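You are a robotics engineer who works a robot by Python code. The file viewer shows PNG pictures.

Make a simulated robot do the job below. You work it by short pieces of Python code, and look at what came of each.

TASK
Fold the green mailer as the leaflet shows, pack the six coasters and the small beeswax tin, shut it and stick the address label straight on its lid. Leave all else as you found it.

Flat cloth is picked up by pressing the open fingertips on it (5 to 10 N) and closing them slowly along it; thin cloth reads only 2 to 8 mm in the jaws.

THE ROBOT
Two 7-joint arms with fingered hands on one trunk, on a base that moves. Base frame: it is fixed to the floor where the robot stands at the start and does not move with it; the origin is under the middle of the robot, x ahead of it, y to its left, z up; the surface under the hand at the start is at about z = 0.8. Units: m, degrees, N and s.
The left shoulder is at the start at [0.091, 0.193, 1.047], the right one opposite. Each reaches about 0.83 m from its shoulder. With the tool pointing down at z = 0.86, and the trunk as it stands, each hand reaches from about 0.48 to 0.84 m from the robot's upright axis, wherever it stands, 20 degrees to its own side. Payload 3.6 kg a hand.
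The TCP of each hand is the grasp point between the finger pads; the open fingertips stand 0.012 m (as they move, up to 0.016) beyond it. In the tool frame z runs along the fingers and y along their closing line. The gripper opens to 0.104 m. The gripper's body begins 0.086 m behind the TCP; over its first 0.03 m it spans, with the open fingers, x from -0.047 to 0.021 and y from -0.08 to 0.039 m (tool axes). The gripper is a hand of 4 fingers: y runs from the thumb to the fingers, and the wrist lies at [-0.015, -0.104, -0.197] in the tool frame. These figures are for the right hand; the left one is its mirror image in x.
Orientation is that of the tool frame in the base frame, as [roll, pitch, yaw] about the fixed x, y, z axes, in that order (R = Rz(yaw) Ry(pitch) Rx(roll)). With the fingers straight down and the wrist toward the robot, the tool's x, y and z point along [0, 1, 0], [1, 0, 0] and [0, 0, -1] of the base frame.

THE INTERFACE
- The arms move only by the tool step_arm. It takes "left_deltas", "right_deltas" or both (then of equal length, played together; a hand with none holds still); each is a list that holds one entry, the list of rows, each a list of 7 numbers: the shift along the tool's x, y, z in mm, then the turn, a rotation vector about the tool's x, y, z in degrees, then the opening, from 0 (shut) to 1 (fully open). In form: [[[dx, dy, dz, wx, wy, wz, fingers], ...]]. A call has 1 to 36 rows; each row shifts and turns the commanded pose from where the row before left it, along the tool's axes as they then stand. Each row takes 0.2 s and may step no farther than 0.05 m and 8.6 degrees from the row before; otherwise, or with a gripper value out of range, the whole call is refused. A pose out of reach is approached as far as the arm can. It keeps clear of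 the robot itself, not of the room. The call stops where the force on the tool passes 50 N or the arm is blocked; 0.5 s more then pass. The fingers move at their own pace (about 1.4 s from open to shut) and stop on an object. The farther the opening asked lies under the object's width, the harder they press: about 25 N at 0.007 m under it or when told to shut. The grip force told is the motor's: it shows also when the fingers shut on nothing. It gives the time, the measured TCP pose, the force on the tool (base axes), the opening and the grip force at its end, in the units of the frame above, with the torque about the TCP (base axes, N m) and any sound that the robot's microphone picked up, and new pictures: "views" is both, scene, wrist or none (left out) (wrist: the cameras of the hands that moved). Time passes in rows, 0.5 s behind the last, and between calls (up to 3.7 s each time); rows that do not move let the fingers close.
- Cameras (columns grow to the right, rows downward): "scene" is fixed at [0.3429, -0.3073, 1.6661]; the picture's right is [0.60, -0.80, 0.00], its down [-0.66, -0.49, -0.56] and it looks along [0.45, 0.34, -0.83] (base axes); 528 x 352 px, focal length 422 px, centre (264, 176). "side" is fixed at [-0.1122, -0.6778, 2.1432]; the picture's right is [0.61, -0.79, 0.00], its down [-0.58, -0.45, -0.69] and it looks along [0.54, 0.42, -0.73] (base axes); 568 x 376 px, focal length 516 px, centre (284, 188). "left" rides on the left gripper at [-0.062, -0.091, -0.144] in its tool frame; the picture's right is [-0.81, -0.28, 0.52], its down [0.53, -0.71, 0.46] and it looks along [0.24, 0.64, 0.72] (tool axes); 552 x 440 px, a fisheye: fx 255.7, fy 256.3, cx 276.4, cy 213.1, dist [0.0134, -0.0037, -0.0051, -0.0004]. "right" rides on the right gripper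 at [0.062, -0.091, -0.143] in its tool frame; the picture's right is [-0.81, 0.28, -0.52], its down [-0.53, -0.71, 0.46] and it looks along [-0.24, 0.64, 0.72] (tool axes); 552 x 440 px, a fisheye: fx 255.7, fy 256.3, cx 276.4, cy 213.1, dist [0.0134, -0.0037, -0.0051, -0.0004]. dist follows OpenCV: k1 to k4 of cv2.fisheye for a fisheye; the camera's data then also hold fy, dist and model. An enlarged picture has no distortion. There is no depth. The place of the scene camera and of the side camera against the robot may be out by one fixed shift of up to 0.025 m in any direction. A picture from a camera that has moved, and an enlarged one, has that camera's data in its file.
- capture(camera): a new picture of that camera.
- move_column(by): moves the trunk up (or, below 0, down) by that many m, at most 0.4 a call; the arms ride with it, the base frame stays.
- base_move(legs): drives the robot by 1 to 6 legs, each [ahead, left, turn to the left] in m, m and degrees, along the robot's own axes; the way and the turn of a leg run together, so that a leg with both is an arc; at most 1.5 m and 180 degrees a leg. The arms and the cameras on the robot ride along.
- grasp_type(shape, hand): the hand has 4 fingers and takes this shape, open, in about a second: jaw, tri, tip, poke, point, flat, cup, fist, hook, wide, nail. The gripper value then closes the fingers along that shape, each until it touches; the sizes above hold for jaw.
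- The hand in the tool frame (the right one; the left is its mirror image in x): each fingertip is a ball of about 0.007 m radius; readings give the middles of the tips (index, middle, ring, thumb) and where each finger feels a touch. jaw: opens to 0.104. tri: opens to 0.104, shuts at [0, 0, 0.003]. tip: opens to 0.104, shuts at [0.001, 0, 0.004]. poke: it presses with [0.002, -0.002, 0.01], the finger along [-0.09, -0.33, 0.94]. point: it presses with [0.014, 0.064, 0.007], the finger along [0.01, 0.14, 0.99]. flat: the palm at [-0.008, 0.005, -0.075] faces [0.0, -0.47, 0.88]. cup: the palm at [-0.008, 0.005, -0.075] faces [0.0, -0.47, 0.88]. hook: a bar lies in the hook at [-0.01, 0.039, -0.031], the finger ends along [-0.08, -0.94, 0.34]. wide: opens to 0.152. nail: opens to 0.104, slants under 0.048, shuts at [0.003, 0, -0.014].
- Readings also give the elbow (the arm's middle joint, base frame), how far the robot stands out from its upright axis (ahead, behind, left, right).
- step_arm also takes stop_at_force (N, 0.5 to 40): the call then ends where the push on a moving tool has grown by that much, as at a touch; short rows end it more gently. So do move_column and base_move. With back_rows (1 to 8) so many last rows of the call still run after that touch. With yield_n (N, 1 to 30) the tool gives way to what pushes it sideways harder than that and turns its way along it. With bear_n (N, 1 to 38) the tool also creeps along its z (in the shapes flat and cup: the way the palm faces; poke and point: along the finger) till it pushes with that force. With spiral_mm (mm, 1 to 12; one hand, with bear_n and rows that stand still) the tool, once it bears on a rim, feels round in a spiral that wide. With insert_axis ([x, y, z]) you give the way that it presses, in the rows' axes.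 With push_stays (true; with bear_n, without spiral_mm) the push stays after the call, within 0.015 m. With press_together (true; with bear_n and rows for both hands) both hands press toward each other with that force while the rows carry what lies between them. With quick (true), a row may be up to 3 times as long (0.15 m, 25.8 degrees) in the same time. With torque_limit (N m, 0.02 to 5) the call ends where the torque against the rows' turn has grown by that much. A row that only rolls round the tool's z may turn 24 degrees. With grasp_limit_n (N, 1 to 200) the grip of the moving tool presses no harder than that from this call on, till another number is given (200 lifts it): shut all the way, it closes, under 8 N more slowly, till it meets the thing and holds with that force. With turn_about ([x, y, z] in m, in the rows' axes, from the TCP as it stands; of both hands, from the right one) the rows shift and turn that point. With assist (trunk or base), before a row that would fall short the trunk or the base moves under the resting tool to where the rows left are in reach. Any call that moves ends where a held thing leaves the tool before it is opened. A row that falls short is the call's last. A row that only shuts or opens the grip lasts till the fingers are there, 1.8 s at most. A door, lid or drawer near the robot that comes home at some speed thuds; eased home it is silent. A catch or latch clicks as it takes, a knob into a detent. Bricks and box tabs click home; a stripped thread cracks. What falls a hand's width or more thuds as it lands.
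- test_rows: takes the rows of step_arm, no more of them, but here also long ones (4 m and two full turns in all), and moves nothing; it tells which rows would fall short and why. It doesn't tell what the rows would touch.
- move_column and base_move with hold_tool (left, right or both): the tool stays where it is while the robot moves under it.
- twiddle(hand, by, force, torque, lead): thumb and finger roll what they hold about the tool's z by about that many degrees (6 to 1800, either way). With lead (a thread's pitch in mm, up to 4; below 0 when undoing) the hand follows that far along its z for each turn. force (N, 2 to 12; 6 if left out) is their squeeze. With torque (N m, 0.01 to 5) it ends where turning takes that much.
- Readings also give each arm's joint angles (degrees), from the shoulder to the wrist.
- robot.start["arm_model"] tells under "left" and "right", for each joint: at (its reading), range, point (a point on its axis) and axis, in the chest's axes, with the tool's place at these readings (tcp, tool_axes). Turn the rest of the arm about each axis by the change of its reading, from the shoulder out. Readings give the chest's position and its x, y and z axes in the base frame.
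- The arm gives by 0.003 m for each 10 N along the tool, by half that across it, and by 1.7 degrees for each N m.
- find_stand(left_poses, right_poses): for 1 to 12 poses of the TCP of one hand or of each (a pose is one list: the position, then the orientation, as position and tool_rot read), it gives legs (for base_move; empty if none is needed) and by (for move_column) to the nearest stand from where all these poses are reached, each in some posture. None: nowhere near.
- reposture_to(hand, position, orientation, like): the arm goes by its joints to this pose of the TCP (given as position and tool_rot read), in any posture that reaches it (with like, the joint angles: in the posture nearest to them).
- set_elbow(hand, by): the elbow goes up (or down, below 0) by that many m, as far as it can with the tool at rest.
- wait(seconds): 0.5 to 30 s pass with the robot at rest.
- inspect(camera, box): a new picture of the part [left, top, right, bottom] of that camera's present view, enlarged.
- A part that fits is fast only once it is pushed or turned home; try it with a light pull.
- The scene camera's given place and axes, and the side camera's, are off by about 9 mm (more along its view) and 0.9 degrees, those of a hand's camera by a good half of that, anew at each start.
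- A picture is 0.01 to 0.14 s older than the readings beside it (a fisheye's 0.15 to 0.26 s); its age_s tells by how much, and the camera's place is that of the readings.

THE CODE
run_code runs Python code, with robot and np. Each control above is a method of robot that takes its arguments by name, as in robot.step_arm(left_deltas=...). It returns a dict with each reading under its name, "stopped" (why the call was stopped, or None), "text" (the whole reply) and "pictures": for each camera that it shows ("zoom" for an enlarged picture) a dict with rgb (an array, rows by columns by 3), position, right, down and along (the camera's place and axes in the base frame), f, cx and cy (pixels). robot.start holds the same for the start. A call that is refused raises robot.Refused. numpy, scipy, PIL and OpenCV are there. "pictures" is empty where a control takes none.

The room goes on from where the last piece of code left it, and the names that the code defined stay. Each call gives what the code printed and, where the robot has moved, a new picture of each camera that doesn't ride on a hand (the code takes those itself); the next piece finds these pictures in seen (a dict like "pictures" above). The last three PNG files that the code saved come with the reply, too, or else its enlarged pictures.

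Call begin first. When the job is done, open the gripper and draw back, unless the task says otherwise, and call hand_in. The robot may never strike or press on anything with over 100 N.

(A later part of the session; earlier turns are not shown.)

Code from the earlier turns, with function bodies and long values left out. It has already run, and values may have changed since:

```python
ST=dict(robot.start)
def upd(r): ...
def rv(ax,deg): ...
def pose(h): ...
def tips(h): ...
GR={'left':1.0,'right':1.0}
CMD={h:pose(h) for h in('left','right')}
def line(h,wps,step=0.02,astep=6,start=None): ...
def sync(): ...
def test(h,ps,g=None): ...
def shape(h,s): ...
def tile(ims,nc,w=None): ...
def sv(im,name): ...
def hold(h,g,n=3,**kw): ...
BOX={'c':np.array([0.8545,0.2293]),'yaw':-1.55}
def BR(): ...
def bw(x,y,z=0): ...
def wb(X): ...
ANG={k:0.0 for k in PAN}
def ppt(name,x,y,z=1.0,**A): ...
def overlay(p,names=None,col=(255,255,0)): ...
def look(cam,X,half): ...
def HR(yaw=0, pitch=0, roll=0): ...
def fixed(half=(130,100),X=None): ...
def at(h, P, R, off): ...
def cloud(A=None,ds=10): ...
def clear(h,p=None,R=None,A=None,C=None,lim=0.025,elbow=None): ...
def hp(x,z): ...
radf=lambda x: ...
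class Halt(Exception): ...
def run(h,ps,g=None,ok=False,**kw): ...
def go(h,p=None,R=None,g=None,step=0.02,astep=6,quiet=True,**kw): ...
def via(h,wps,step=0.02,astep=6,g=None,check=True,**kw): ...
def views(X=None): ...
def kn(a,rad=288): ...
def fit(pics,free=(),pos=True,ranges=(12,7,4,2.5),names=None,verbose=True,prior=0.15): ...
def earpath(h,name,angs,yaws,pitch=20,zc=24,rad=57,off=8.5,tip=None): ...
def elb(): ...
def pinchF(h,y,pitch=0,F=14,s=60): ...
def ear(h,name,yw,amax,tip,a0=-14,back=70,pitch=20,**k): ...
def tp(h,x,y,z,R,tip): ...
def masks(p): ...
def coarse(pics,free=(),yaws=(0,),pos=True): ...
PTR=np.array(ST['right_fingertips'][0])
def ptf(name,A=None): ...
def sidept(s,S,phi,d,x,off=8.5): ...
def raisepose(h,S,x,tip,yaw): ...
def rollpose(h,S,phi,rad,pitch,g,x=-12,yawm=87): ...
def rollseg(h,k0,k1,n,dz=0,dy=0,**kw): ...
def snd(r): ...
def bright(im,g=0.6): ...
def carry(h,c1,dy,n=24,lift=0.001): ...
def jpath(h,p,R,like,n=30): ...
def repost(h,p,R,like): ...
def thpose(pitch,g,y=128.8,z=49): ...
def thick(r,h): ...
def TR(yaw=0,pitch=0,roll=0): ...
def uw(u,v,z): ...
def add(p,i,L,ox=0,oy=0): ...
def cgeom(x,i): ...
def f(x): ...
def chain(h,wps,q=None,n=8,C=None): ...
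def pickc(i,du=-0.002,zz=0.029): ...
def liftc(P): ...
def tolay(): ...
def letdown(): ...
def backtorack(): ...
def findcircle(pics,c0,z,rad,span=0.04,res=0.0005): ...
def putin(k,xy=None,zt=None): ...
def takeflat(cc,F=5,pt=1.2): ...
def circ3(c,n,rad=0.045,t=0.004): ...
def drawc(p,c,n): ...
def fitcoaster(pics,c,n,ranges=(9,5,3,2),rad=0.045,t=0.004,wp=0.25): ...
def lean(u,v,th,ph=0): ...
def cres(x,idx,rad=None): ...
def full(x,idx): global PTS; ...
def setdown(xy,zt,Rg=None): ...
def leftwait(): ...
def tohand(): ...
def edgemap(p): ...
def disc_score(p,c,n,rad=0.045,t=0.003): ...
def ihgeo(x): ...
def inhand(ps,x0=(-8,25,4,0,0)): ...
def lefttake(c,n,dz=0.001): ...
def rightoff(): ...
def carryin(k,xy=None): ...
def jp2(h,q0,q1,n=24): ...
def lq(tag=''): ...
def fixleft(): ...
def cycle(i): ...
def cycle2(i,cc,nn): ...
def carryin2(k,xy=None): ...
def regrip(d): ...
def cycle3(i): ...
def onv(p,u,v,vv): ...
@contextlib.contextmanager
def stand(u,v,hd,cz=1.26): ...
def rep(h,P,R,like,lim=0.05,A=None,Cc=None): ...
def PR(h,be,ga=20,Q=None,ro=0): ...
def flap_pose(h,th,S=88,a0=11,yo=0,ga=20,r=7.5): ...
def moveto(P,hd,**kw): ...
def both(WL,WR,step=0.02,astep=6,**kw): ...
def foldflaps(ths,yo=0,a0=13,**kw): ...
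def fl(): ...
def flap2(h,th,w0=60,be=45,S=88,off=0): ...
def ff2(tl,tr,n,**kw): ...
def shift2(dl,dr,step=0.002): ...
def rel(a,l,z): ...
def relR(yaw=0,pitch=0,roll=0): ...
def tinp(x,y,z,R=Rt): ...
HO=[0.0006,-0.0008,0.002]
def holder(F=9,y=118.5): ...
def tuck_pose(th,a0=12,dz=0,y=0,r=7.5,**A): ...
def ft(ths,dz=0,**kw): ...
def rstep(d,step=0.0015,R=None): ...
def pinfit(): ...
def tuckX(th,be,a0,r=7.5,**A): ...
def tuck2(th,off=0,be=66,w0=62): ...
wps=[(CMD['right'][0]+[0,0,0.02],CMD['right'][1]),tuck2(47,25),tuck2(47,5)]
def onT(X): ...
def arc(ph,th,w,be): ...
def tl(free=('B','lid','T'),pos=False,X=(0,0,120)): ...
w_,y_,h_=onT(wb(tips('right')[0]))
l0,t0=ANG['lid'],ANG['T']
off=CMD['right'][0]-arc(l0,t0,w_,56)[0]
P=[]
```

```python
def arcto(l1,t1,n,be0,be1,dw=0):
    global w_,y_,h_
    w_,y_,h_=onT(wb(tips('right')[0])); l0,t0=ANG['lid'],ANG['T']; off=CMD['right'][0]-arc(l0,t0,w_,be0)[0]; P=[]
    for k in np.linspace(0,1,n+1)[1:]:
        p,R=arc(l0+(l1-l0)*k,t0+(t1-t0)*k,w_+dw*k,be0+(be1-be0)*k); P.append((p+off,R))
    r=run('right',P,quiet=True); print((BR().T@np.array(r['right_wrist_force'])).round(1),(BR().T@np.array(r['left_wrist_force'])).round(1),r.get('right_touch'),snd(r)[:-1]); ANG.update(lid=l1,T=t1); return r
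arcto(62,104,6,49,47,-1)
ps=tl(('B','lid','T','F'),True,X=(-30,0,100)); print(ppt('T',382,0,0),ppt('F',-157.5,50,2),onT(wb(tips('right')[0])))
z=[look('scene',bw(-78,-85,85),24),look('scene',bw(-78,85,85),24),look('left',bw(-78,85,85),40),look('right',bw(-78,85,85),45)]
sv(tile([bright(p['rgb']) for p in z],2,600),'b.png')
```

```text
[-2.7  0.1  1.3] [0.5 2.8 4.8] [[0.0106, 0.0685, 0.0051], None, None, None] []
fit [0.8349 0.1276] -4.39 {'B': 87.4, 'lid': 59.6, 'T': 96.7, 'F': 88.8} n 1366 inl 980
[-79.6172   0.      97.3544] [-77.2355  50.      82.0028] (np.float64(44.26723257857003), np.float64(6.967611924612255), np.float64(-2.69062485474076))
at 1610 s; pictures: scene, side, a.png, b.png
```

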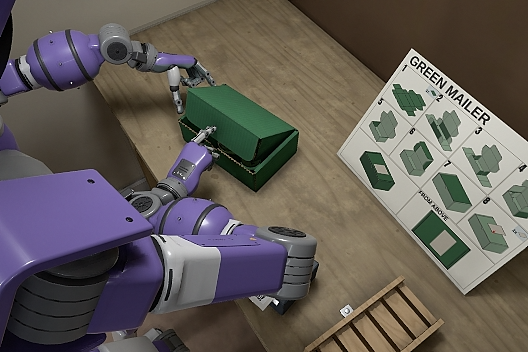

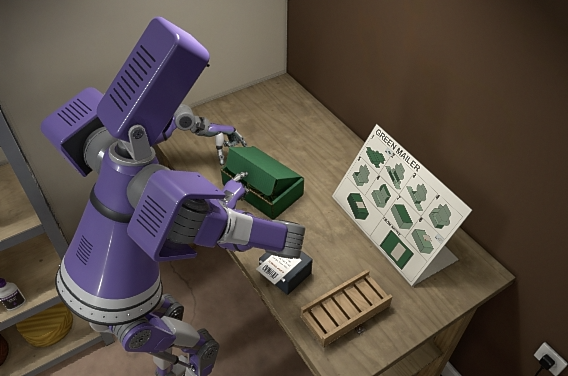

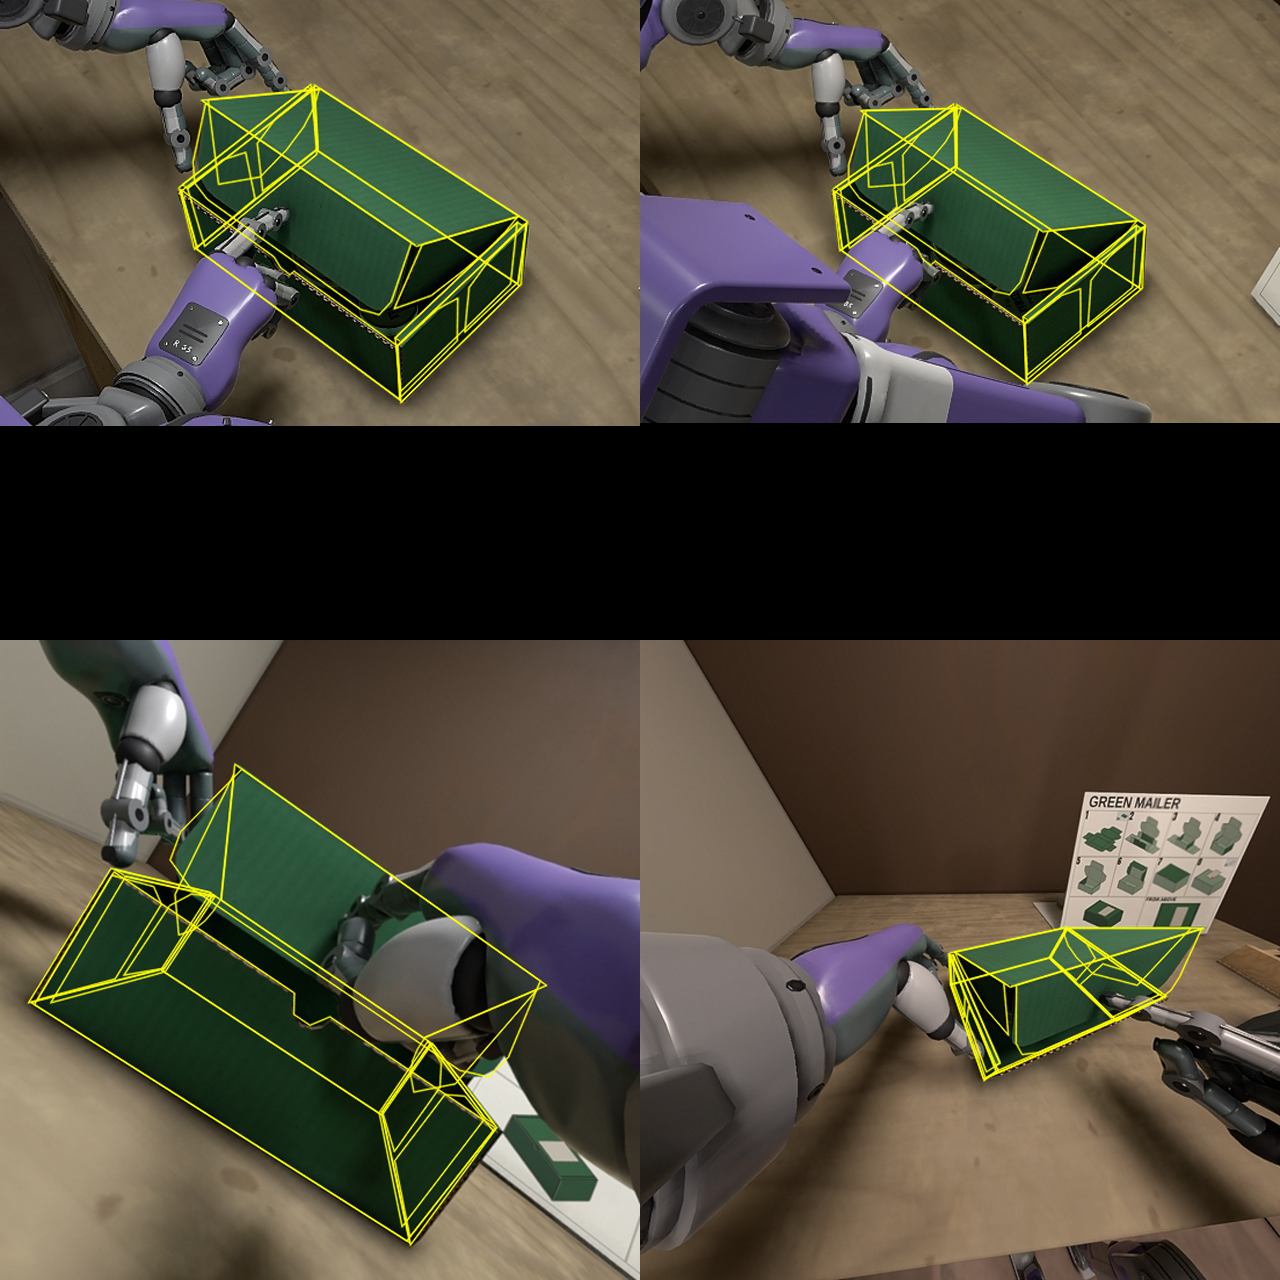

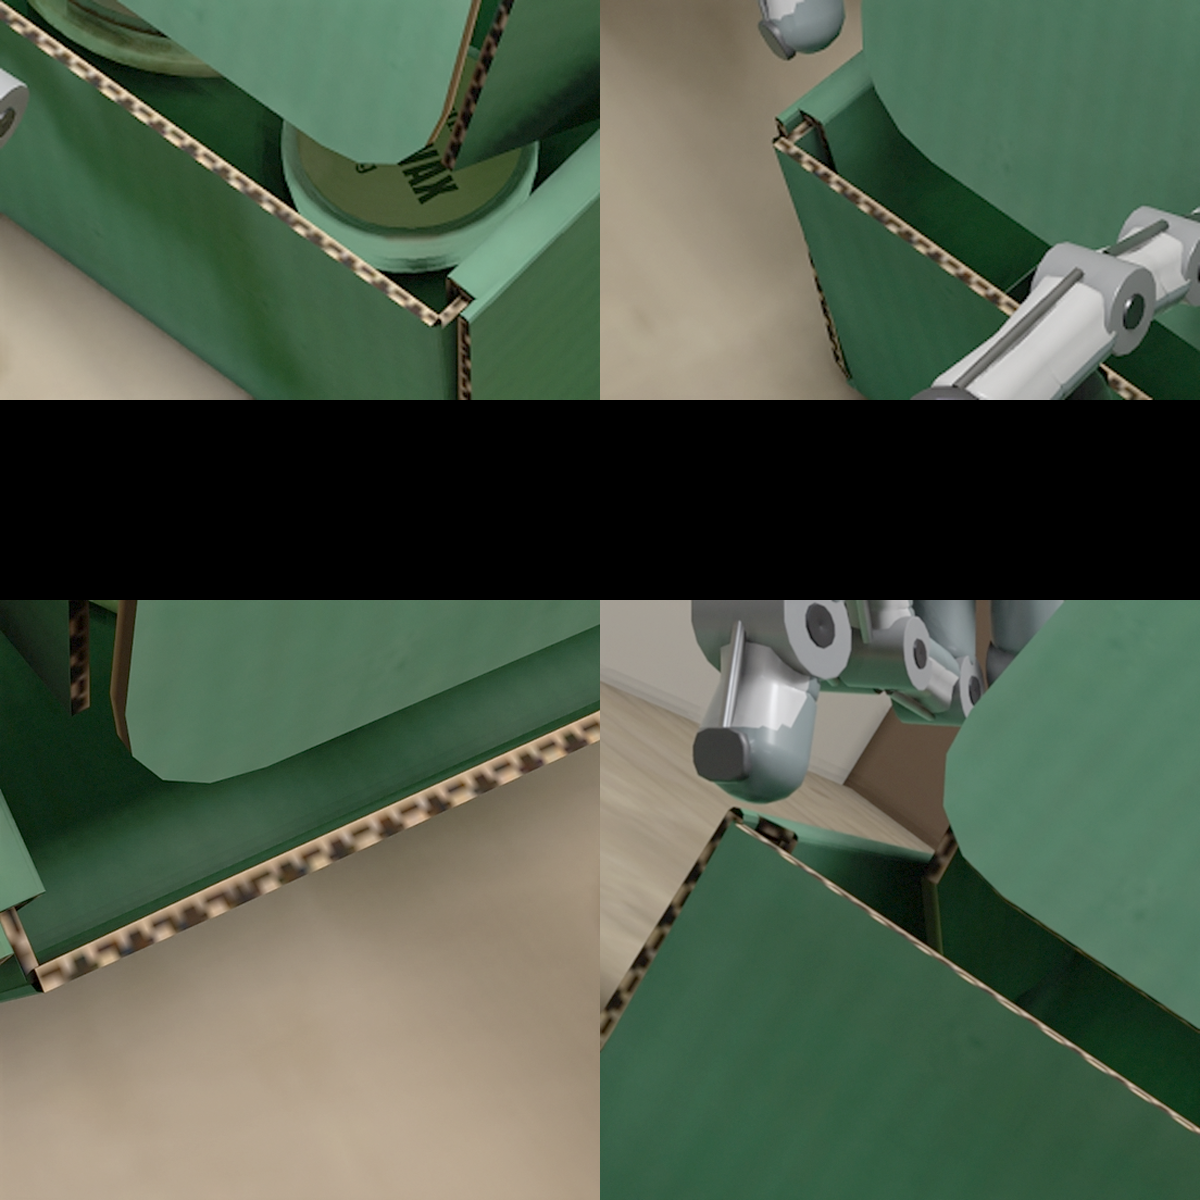

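```python
arcto(50,80,6,47,52); arcto(41,62,6,52,58); 
p,R=CMD['right']; r=go('right',p+BR()@[-0.02,0,0.045],step=0.008); print(r.get('right_touch'),snd(r)[:-1])
via('right',[(bw(-70,-10,290),HR(5,5))],0.02,6); shape('right','jaw'); print(ST['right_fingertips'],ST['right_joint angles'])
sync(); go('left',CMD['left'][0]+[0,0,0.015],step=0.004); hold('left',0.9,2); hold('left',1.0,3)
ANG.update(lid=42,T=70); ps=tl(('B','lid','T','F'),True,X=(-10,0,120)); fit(ps,('B','lid','T','F','Wl','Wr'),ranges=(4,2.5))
```

```text
[-0.3 -0.1  1. ] [-0.7  1.8  5.4] [[0.0138, 0.0632, 0.0057], None, None, None] []
[ 0.8 -0.7 -0.5] [0.8 2.5 4.5] None []
None []
[[0.0054, 0.0583, 0.0027], [-0.0106, 0.051, 0.0031], [-0.0263, 0.0489, 0.0019], [0.0015, -0.0551, 0.0038]] [96.4, 18.7, -73.0, 123.0, 42.6, -105.5, 81.2]
fit [0.8374 0.1264] -3.74 {'B': 87.8, 'lid': 44.5, 'T': 77.2, 'F': 85.4} n 769 inl 501
fit [0.8374 0.1263] -3.72 {'B': 87.9, 'lid': 44.4, 'T': 77.3, 'F': 85.4, 'Wl': 98.1, 'Wr': 94.6} n 782 inl 511
at 1628 s; pictures: scene, side, a.png
```

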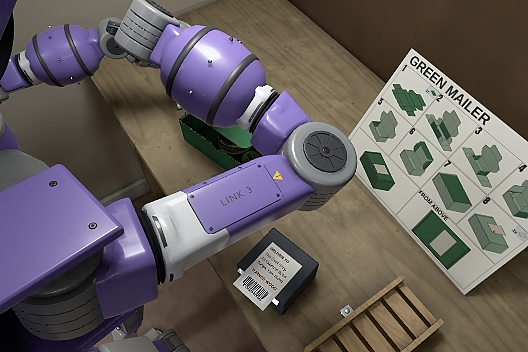

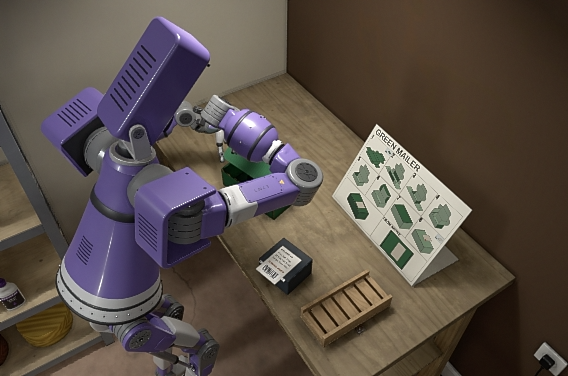

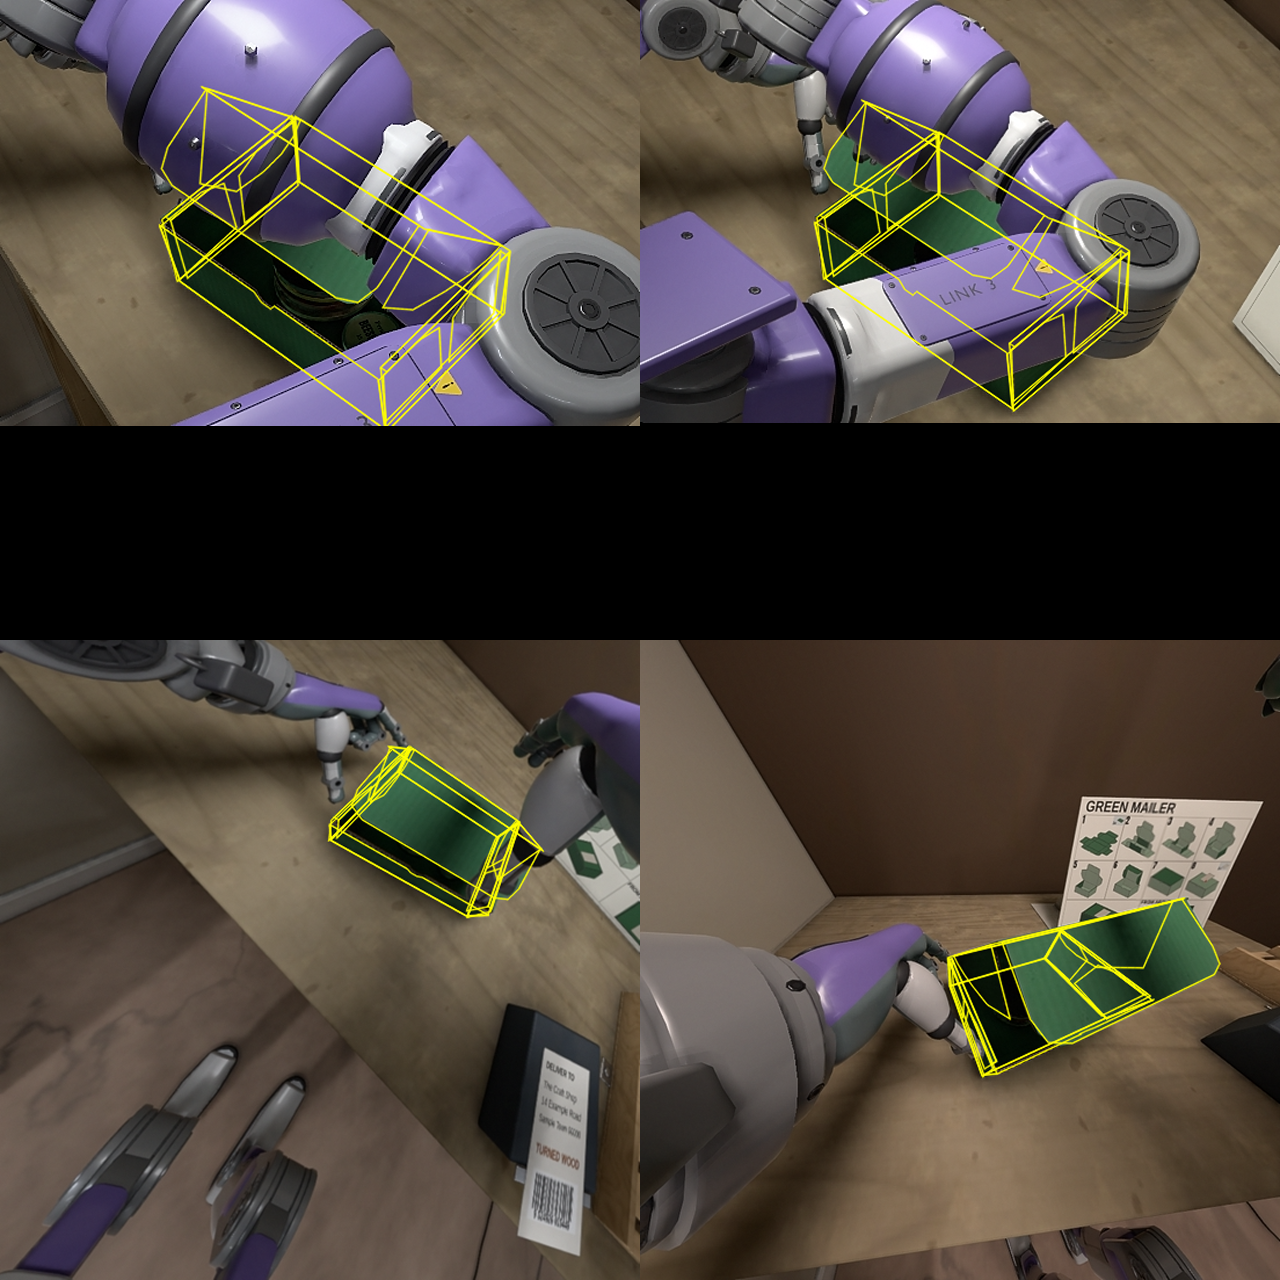

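```python
Ph=at('left',bw(-6,119,100),HR(0,0,-33),HO); go('left',Ph,HR(0,0,-33),step=0.004,astep=2); holder(6,118)
def jawV(ph,th,w=48,s=100,y=5,gap=0,r=7.0):
    A=ppt('T',307.5+w,y,-0.5-r-gap,lid=ph,T=th); B=ppt('lid',157.5+s,y,-0.5-r-gap,lid=ph)
    d=B-A; D=np.linalg.norm(d); pt=np.degrees(np.arctan2(d[2],d[0])); R=HR(0,pt)
    return bw(*((A+B)/2))-R[:,2]*0.003,R,float(np.clip((D-15)/104,0,1)),pt,D
q=None
for a in [(44.4,77),(48,100),(62,100),(72,98)]:
    J=jawV(*a); print(a,wb(J[0]).round(1),np.round(J[2:],2)); q=rep('right',J[0],J[1],ST['right_joint angles'] if q is None else q,lim=0.02,Cc=cloud({'lid':a[0],'T':a[1]}))
J=jawV(44.4,77,gap=10)
r=upd(robot.set_elbow(hand='right',by=0.06)); sync() if False else None; CMD['right']=pose('right'); print(r['right_joint angles'])
via('right',[(J[0]+[0,0,0.03],J[1]),(J[0],J[1])],0.015,5,g=jawV(44.4,77)[2]+0.04); print(ST['right_joint angles'],ST['right_fingertips'],wb(tips('right')).round(1),ST.get('right_gripper_width'))
print(test('right',line('right',[jawV(*a)[:2] for a in [(44.4,77),(48,100),(62,100),(72,98)]],0.02,8)).split('\n')[0])
ps=tl(('B','lid','T'),True,X=(-10,0,120))
```

```text
[[ 53.  118.6  88.4]
 [-65.  119.1  90.8]] [[0.0017, 0.0593, 0.0075], None, None, [0.0031, -0.0591, 0.0076]]
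   [1.81, 1.29, 4.0] [[0.0018, 0.0542, 0.01], None, None, None] []
   [1.8, 1.64, 4.94] [[0.003, 0.0541, 0.0106], None, None, None] []
[[ 47.3 119.   90. ]
 [-62.4 120.5  92.3]]
(44.4, 77) [-24.    5.  172.2] [  0.7  -10.01  87.29]
    [ 88.  14. -77.  97.  44. -92.  74.] 0.0 elb [0.64 0.07 1.15] sw 0.441 {}
(48, 100) [-24.6   5.  157.5] [ 0.59  4.76 76.03]
    [ 84.  16. -84. 107.  25. -91.  82.] 0.0 elb [0.64 0.05 1.13] sw 0.405 {}
(62, 100) [-39.8   5.  130.1] [ 0.59 18.76 76.03]
    [ 79.  17. -94. 112.   3. -92.  92.] 0.0 elb [0.62 0.05 1.1 ] sw 0.384 {}
(72, 98) [-47.1   5.  108.9] [ 0.6  27.79 77.14]
    [  76.   17. -101.  111.  -11.  -93.   98.] 0.0 elb [0.61 0.05 1.08] sw 0.389 {}
[107.7, 20.8, -83.3, 123.1, 49.7, -97.6, 89.3]
[97.0, 14.3, -87.2, 96.5, 52.1, -86.0, 79.4] [[0.0067, 0.0451, 0.0037], [-0.0105, 0.0451, 0.0049], [-0.0268, 0.047, 0.0009], [0.0007, -0.0463, 0.0024]] [[ 21.4  12.  167.1]
 [ 21.1  -5.3 166. ]
 [ 23.6 -21.5 169.6]
 [-68.4   6.3 184.3]] 0.0739
every row is in reach
fit [0.8371 0.1251] -3.66 {'B': 88.7, 'lid': 43.0, 'T': 80.7} n 598 inl 439
at 1641 s; pictures: scene, side, a.png
```

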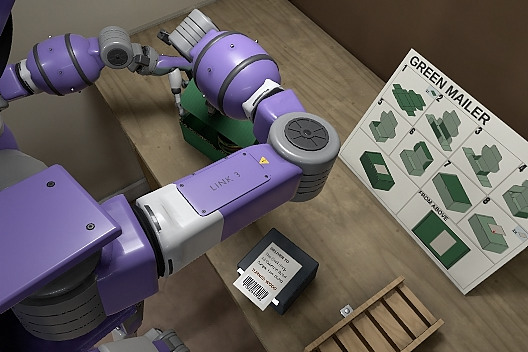

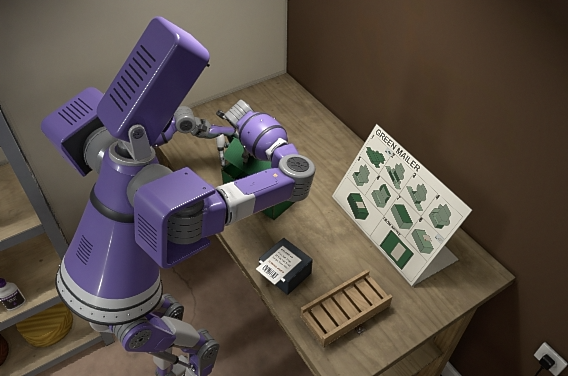

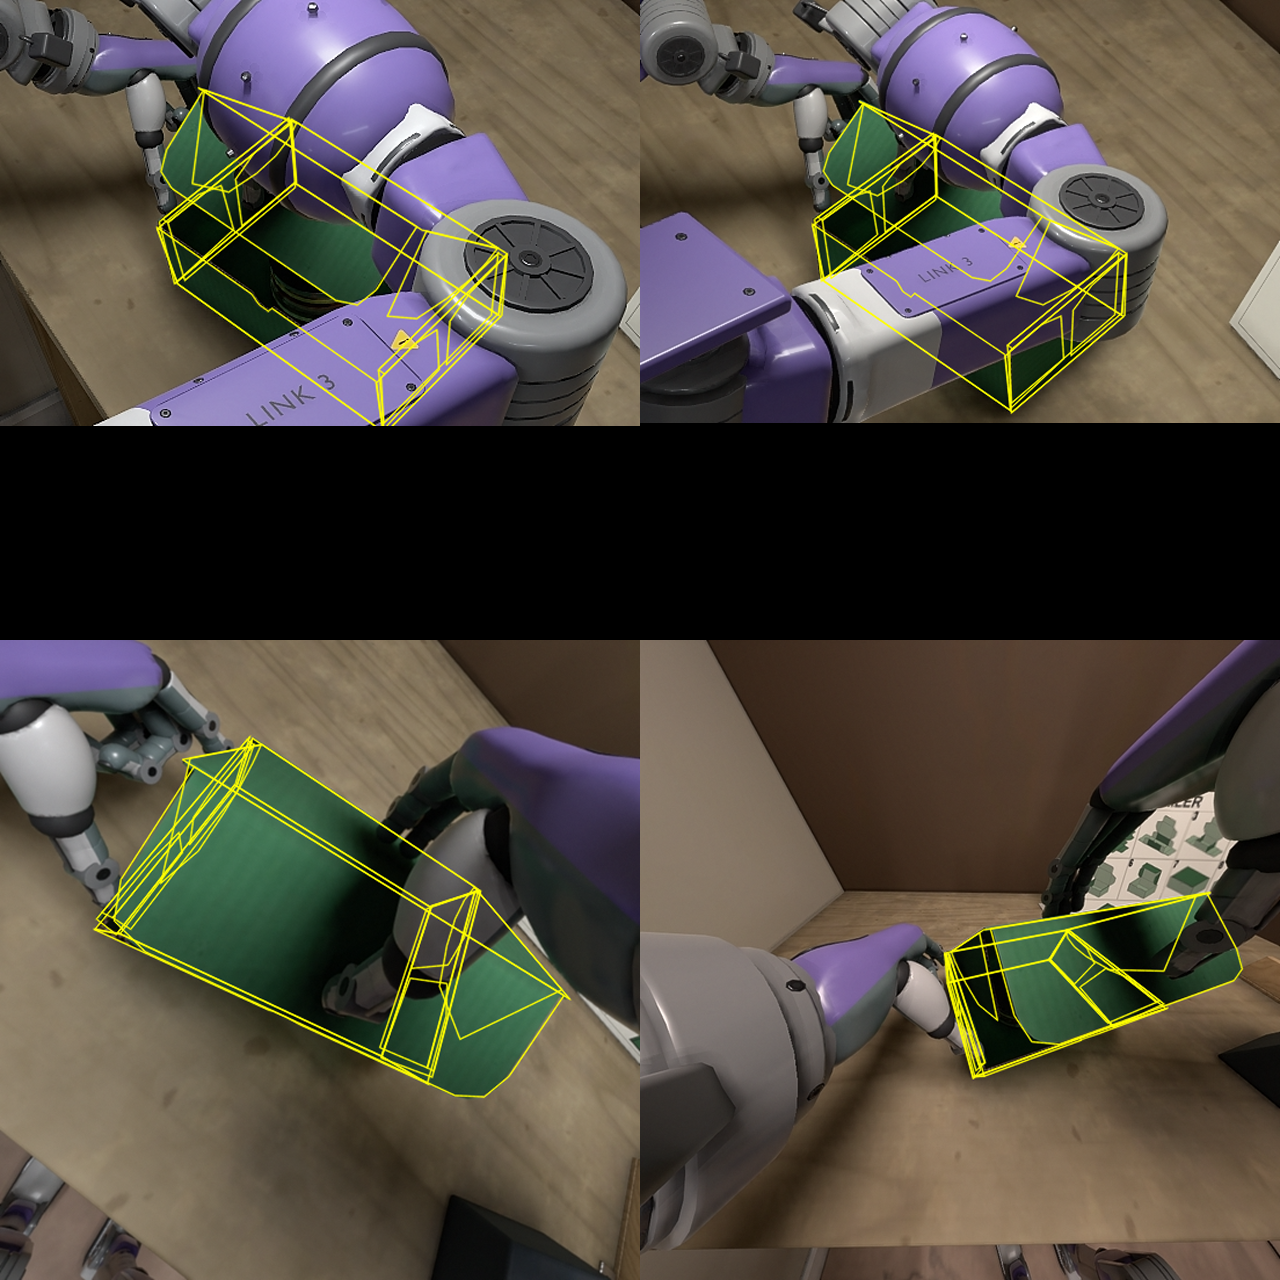

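```python
BOX['c']=np.array([0.8373,0.1258]); BOX['yaw']=-3.7; ANG.update(B=87.9,lid=44.4,T=77.3,F=85.4)
def jrows(L,g=None,**kw):
    J=[jawV(*a,**kw) for a in L]; r=run('right',[j[:2] for j in J],[j[2] for j in J] if g is None else g,quiet=True,ok=True)
    print(L[-1],(BR().T@np.array(r['right_wrist_force'])).round(1),(BR().T@np.array(r['left_wrist_force'])).round(1),r['right_gripper_width'],r['right_finger_force'],r.get('right_touch'),snd(r)[:-1]); print('   ',wb(tips('right')).round(1).tolist()); return r
go('right',*jawV(45,78)[:2],step=0.003)
jrows([(46,81),(47,87.5),(47,87.5),(48,94),(48,94),(49,101),(49,101),(49,101)],g=[jawV(46,78)[2],jawV(47,87.5)[2],jawV(47,87.5)[2],jawV(48,94)[2],jawV(48,94)[2],jawV(49,101)[2],jawV(49,101)[2],jawV(49,101)[2]])
jrows([(51,101),(53,101),(55,101),(57,101),(59,101),(61,101)],g=GR['right'])
ANG.update(lid=61,T=100); ps=tl(('B','lid','T'),True,X=(-30,0,100)); print(ppt('T',382,0,0),ppt('F',-157.5,50,2))
z=[look('left',bw(-78,60,85),70),look('right',bw(-78,70,85),70),look('scene',bw(-78,0,85),50),look('side',bw(-78,0,85),40)]
sv(tile([bright(p['rgb']) for p in z],2,600),'b.png'); print([wb(np.array(p['position'])).round() for p in z[:2]])
```

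```text
right p [0.8126, 0.1328, 0.9575] e [173.9, 0.1, 86.3] F [-0.4, -0.5, 1.4] w 0.0607 gf 0.0 q [94.0, 16.2, -95.2, 107.3, 30.3, -86.2, 92.5]
  >> ['left_mean force: [1.25, 1.72, 4.5]', 'left_touch: [[0.003, 0.05, 0.0111], -, -, -]', 'right_mean force: [-1.9, 0.19, 1.76]', 'right_touch: [-, -, -, [0.0005, -0.0348, 0.0075]]', "right joints allow a turn about the tool's z of: [100.0, -70.0]", 'stops so far: 1', 'stopped in row 8 (right hand): the held thing left the tool; the commanded pose is now the measured one']
(49, 101) [-0.4 -0.5  1.4] [0.5 0.6 1.4] 0.0607 0.0 [None, None, None, [0.0005, -0.0348, 0.0075]] ['stops so far: 1']
    [[11.8, 11.4, 156.1], [12.8, -4.1, 156.6], [13.0, -21.2, 159.6], [-64.8, 6.0, 150.1]]
(61, 101) [-2.1  0.2  0.6] [-1.   1.2  1.7] 0.058 0.1 [None, None, None, [0.001, -0.0325, 0.0074]] []
    [[-2.7, 12.1, 138.9], [-1.8, -3.4, 139.6], [-2.3, -20.5, 142.5], [-72.6, 6.6, 117.9]]
fit [0.838  0.1255] -3.7 {'B': 88.0, 'lid': 62.3, 'T': 95.5} n 778 inl 497
[-82.3416   0.      88.6892] [-81.9993  50.      81.8193]
[array([-92., 147., 250.]), array([-174.,   66.,  240.])]
at 1651 s; pictures: scene, side, a.png, b.png
```

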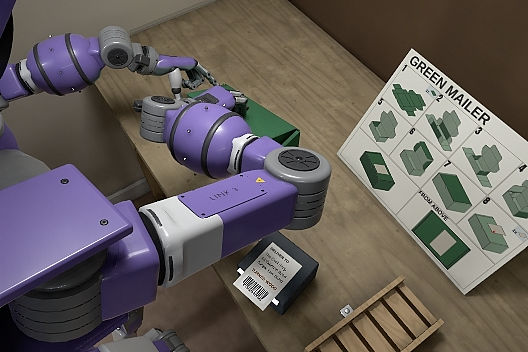

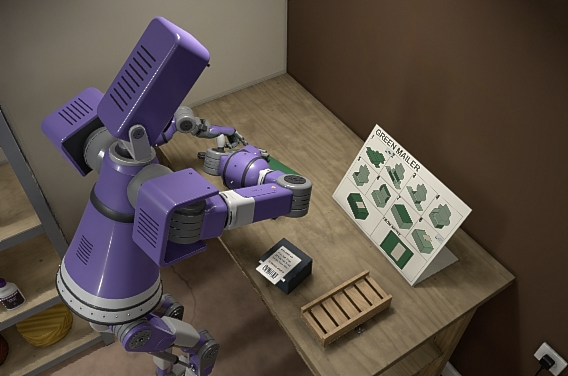

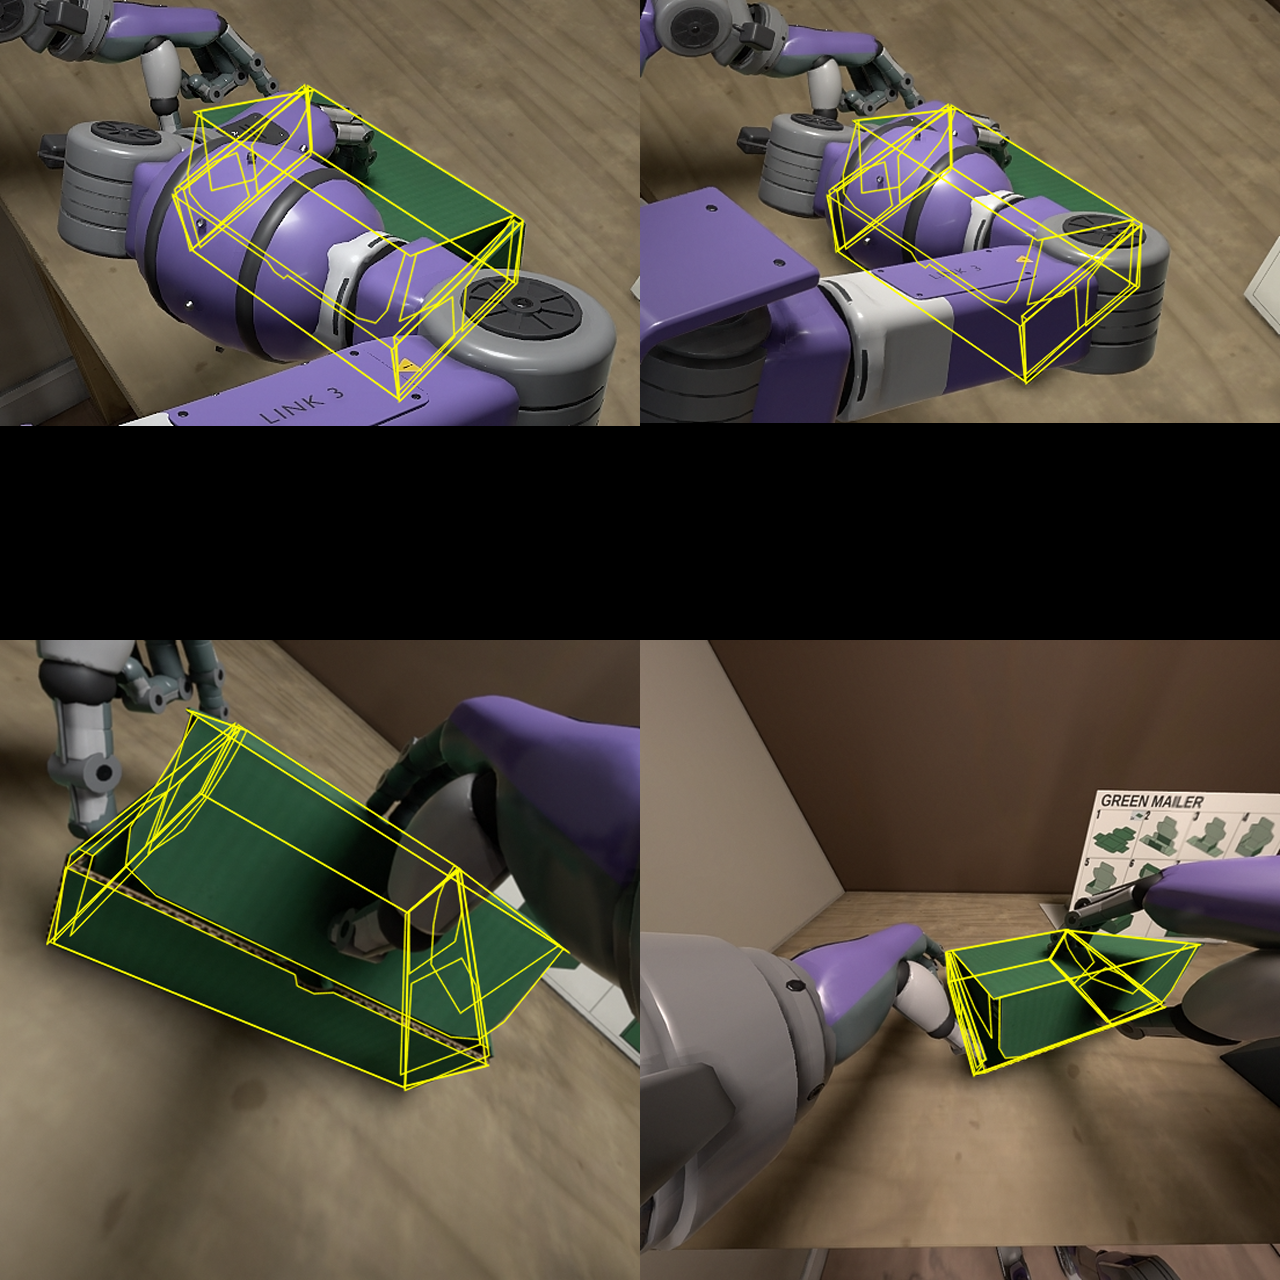

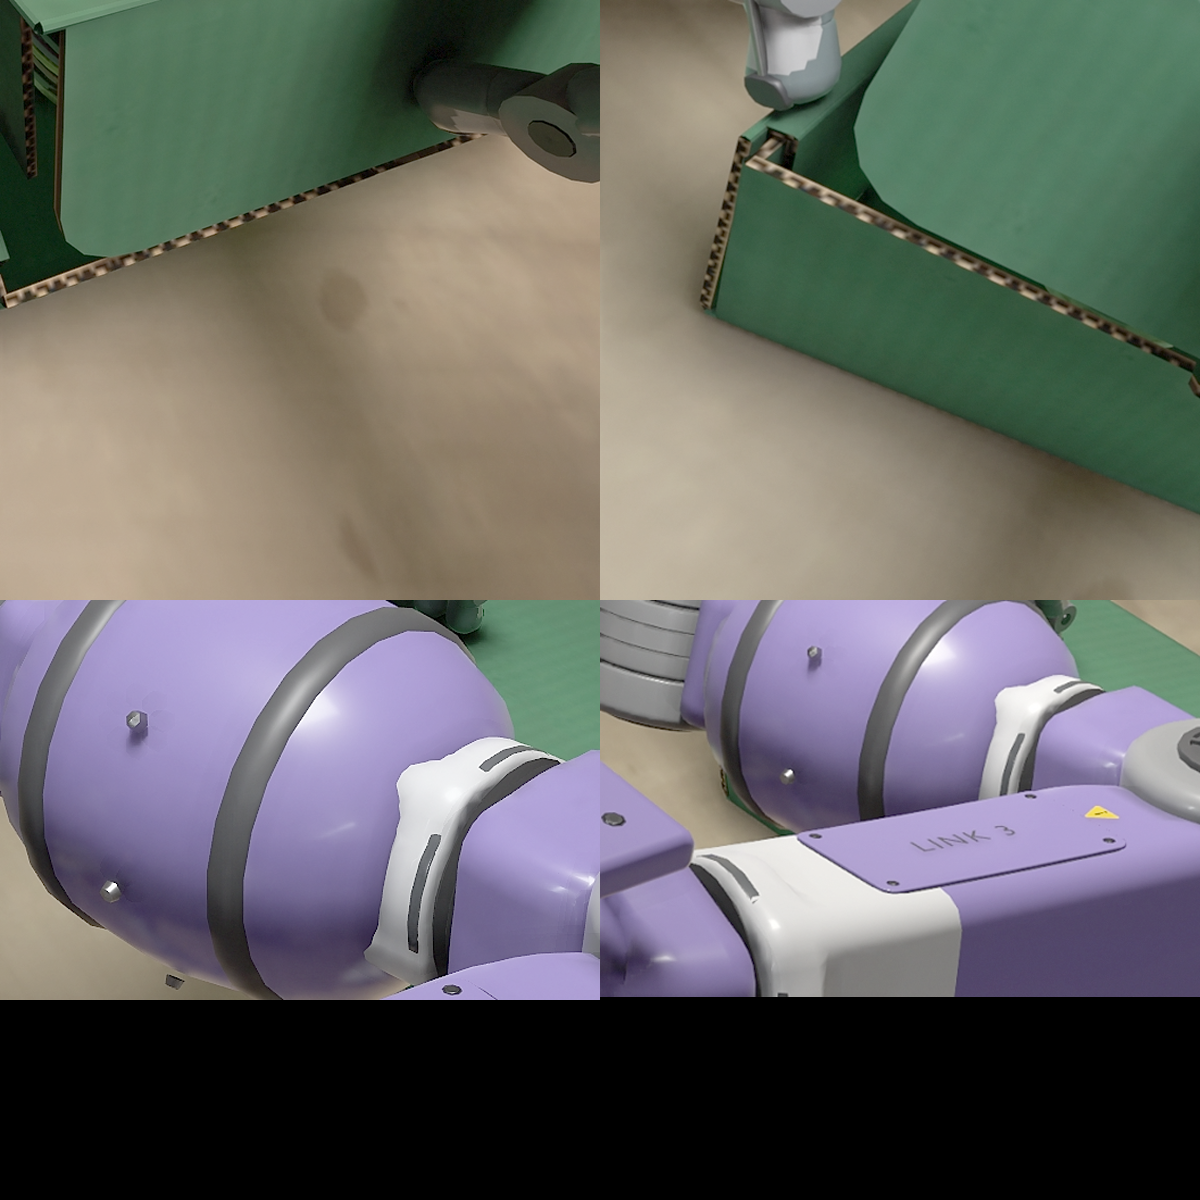

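```python
g0=GR['right']; r=hold('right',g0-0.065,4,ok=True); print((BR().T@np.array(r['right_wrist_force'])).round(1),r['right_gripper_width'],r['right_finger_force'],r.get('right_touch'),snd(r)); print(wb(tips('right')).round(1).tolist())
def gapview():
    z=[look('left',bw(-78,60,85),70),look('right',bw(-78,30,85),110)]
    sv(tile([bright(p['rgb']) for p in z],2,700),'b.png')
gapview()
```

```text
[-0.3  0.5  1.8] 0.0529 4.6 [[0.0058, 0.0302, 0.0083], [-0.0108, 0.0316, 0.0095], [-0.0277, 0.0276, 0.0053], [0.0004, -0.0287, 0.0076]] ['stops so far: 1']
[[-5.6, 11.7, 139.6], [-4.5, -5.0, 139.7], [-8.1, -21.6, 142.8], [-68.8, 4.9, 119.0]]
at 1654 s; pictures: scene, side, b.png
```

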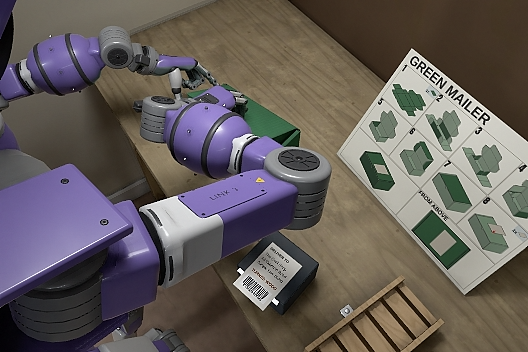

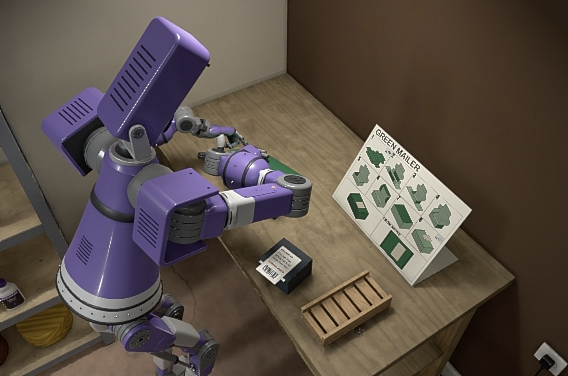

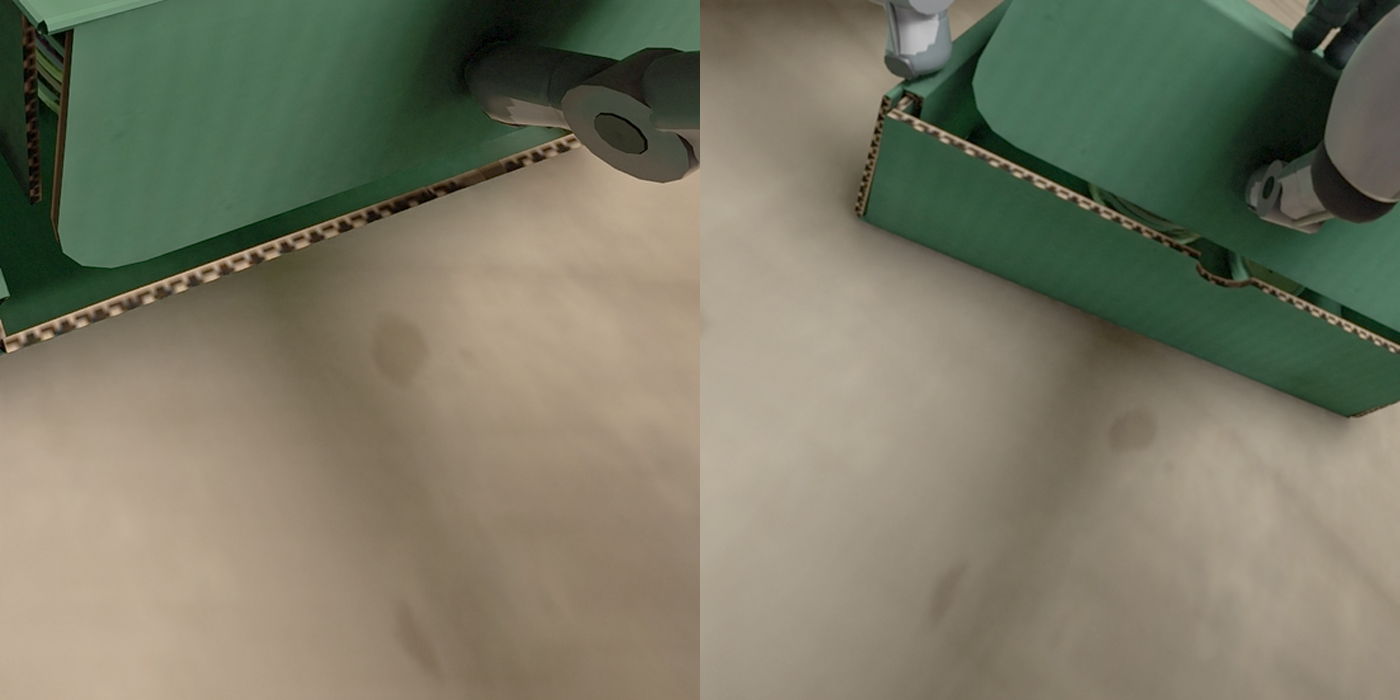

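```python
HG=bw(79.4,0,82); AXY=BR()@[0,-1,0.]
def swing(pR,c,a): Q=rv(AXY,a); return (c+Q@(pR[0]-c),Q@pR[1])
S0=CMD['right']; print(wb(swing(S0,HG,9)[0]),wb(S0[0]))
r=run('right',[swing(S0,HG,a) for a in np.arange(1,9.1,1)],quiet=True,ok=True); print((BR().T@np.array(r['right_wrist_force'])).round(1),r['right_gripper_width'],r['right_finger_force'],r.get('right_touch'),snd(r)); print(wb(tips('right')).round(1).tolist())
gapview()
```

```text
[-45.6429   5.301  112.7406] [-39.2945   5.301  131.9231]
[-1.8 -0.6  2. ] 0.054 0.8 [[0.0056, 0.0298, 0.0087], [-0.0117, 0.0298, 0.0088], None, [0.0, -0.0302, 0.0071]] ['stops so far: 1']
[[-12.2, 13.0, 123.9], [-10.1, -5.0, 124.2], [-15.1, -20.3, 126.5], [-73.7, 6.1, 93.8]]
at 1659 s; pictures: scene, side, b.png
```

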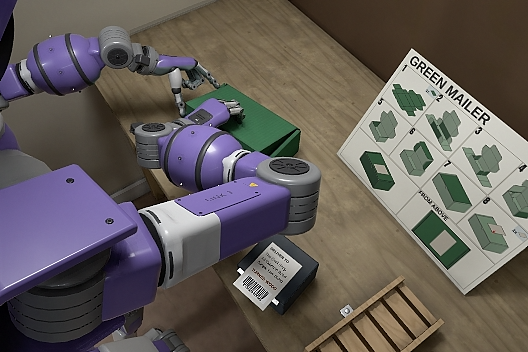

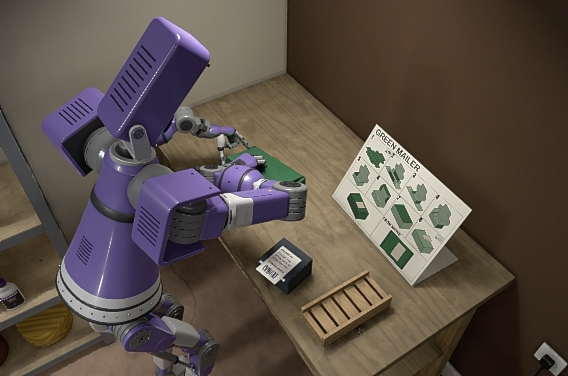

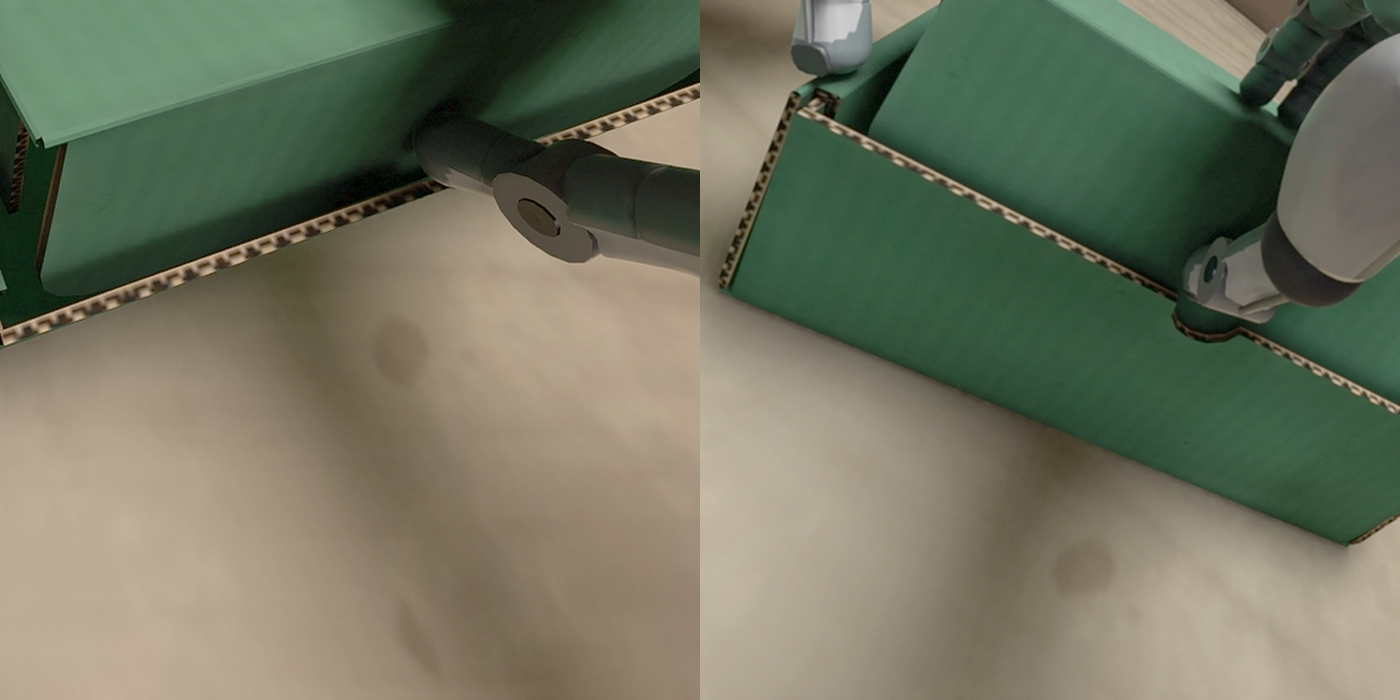

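```python
p0,R0=CMD['right']; g0=GR['right']; Fp=p0+R0@[0,(0.015+0.104*g0)/2,0.004]
P=[];G=[]
for k in range(1,7):
    g=g0+0.045*k; R=rv(AXY,-4.8*k)@R0; P.append((Fp-R@[0,(0.015+0.104*g)/2,0.004],R)); G.append(float(g))
r=run('right',P,G,quiet=True,ok=True); print((BR().T@np.array(r['right_wrist_force'])).round(1),r['right_gripper_width'],r.get('right_touch'),snd(r)); print(wb(tips('right')).round(1).tolist())
if r['stopped']:
    r=run('right',line('right',[P[-1]],0.005,5),G[-1],quiet=True,ok=True); print(r.get('right_touch'),snd(r),wb(tips('right')).round(1).tolist())
gapview()
```

```text
[ 0.5 -0.1  0.3] 0.0842 None ['stops so far: 1']
[[-14.3, 11.8, 122.8], [-12.9, -4.6, 123.2], [-13.5, -21.2, 126.8], [-111.0, 6.6, 126.4]]
at 1663 s; pictures: scene, side, b.png
```

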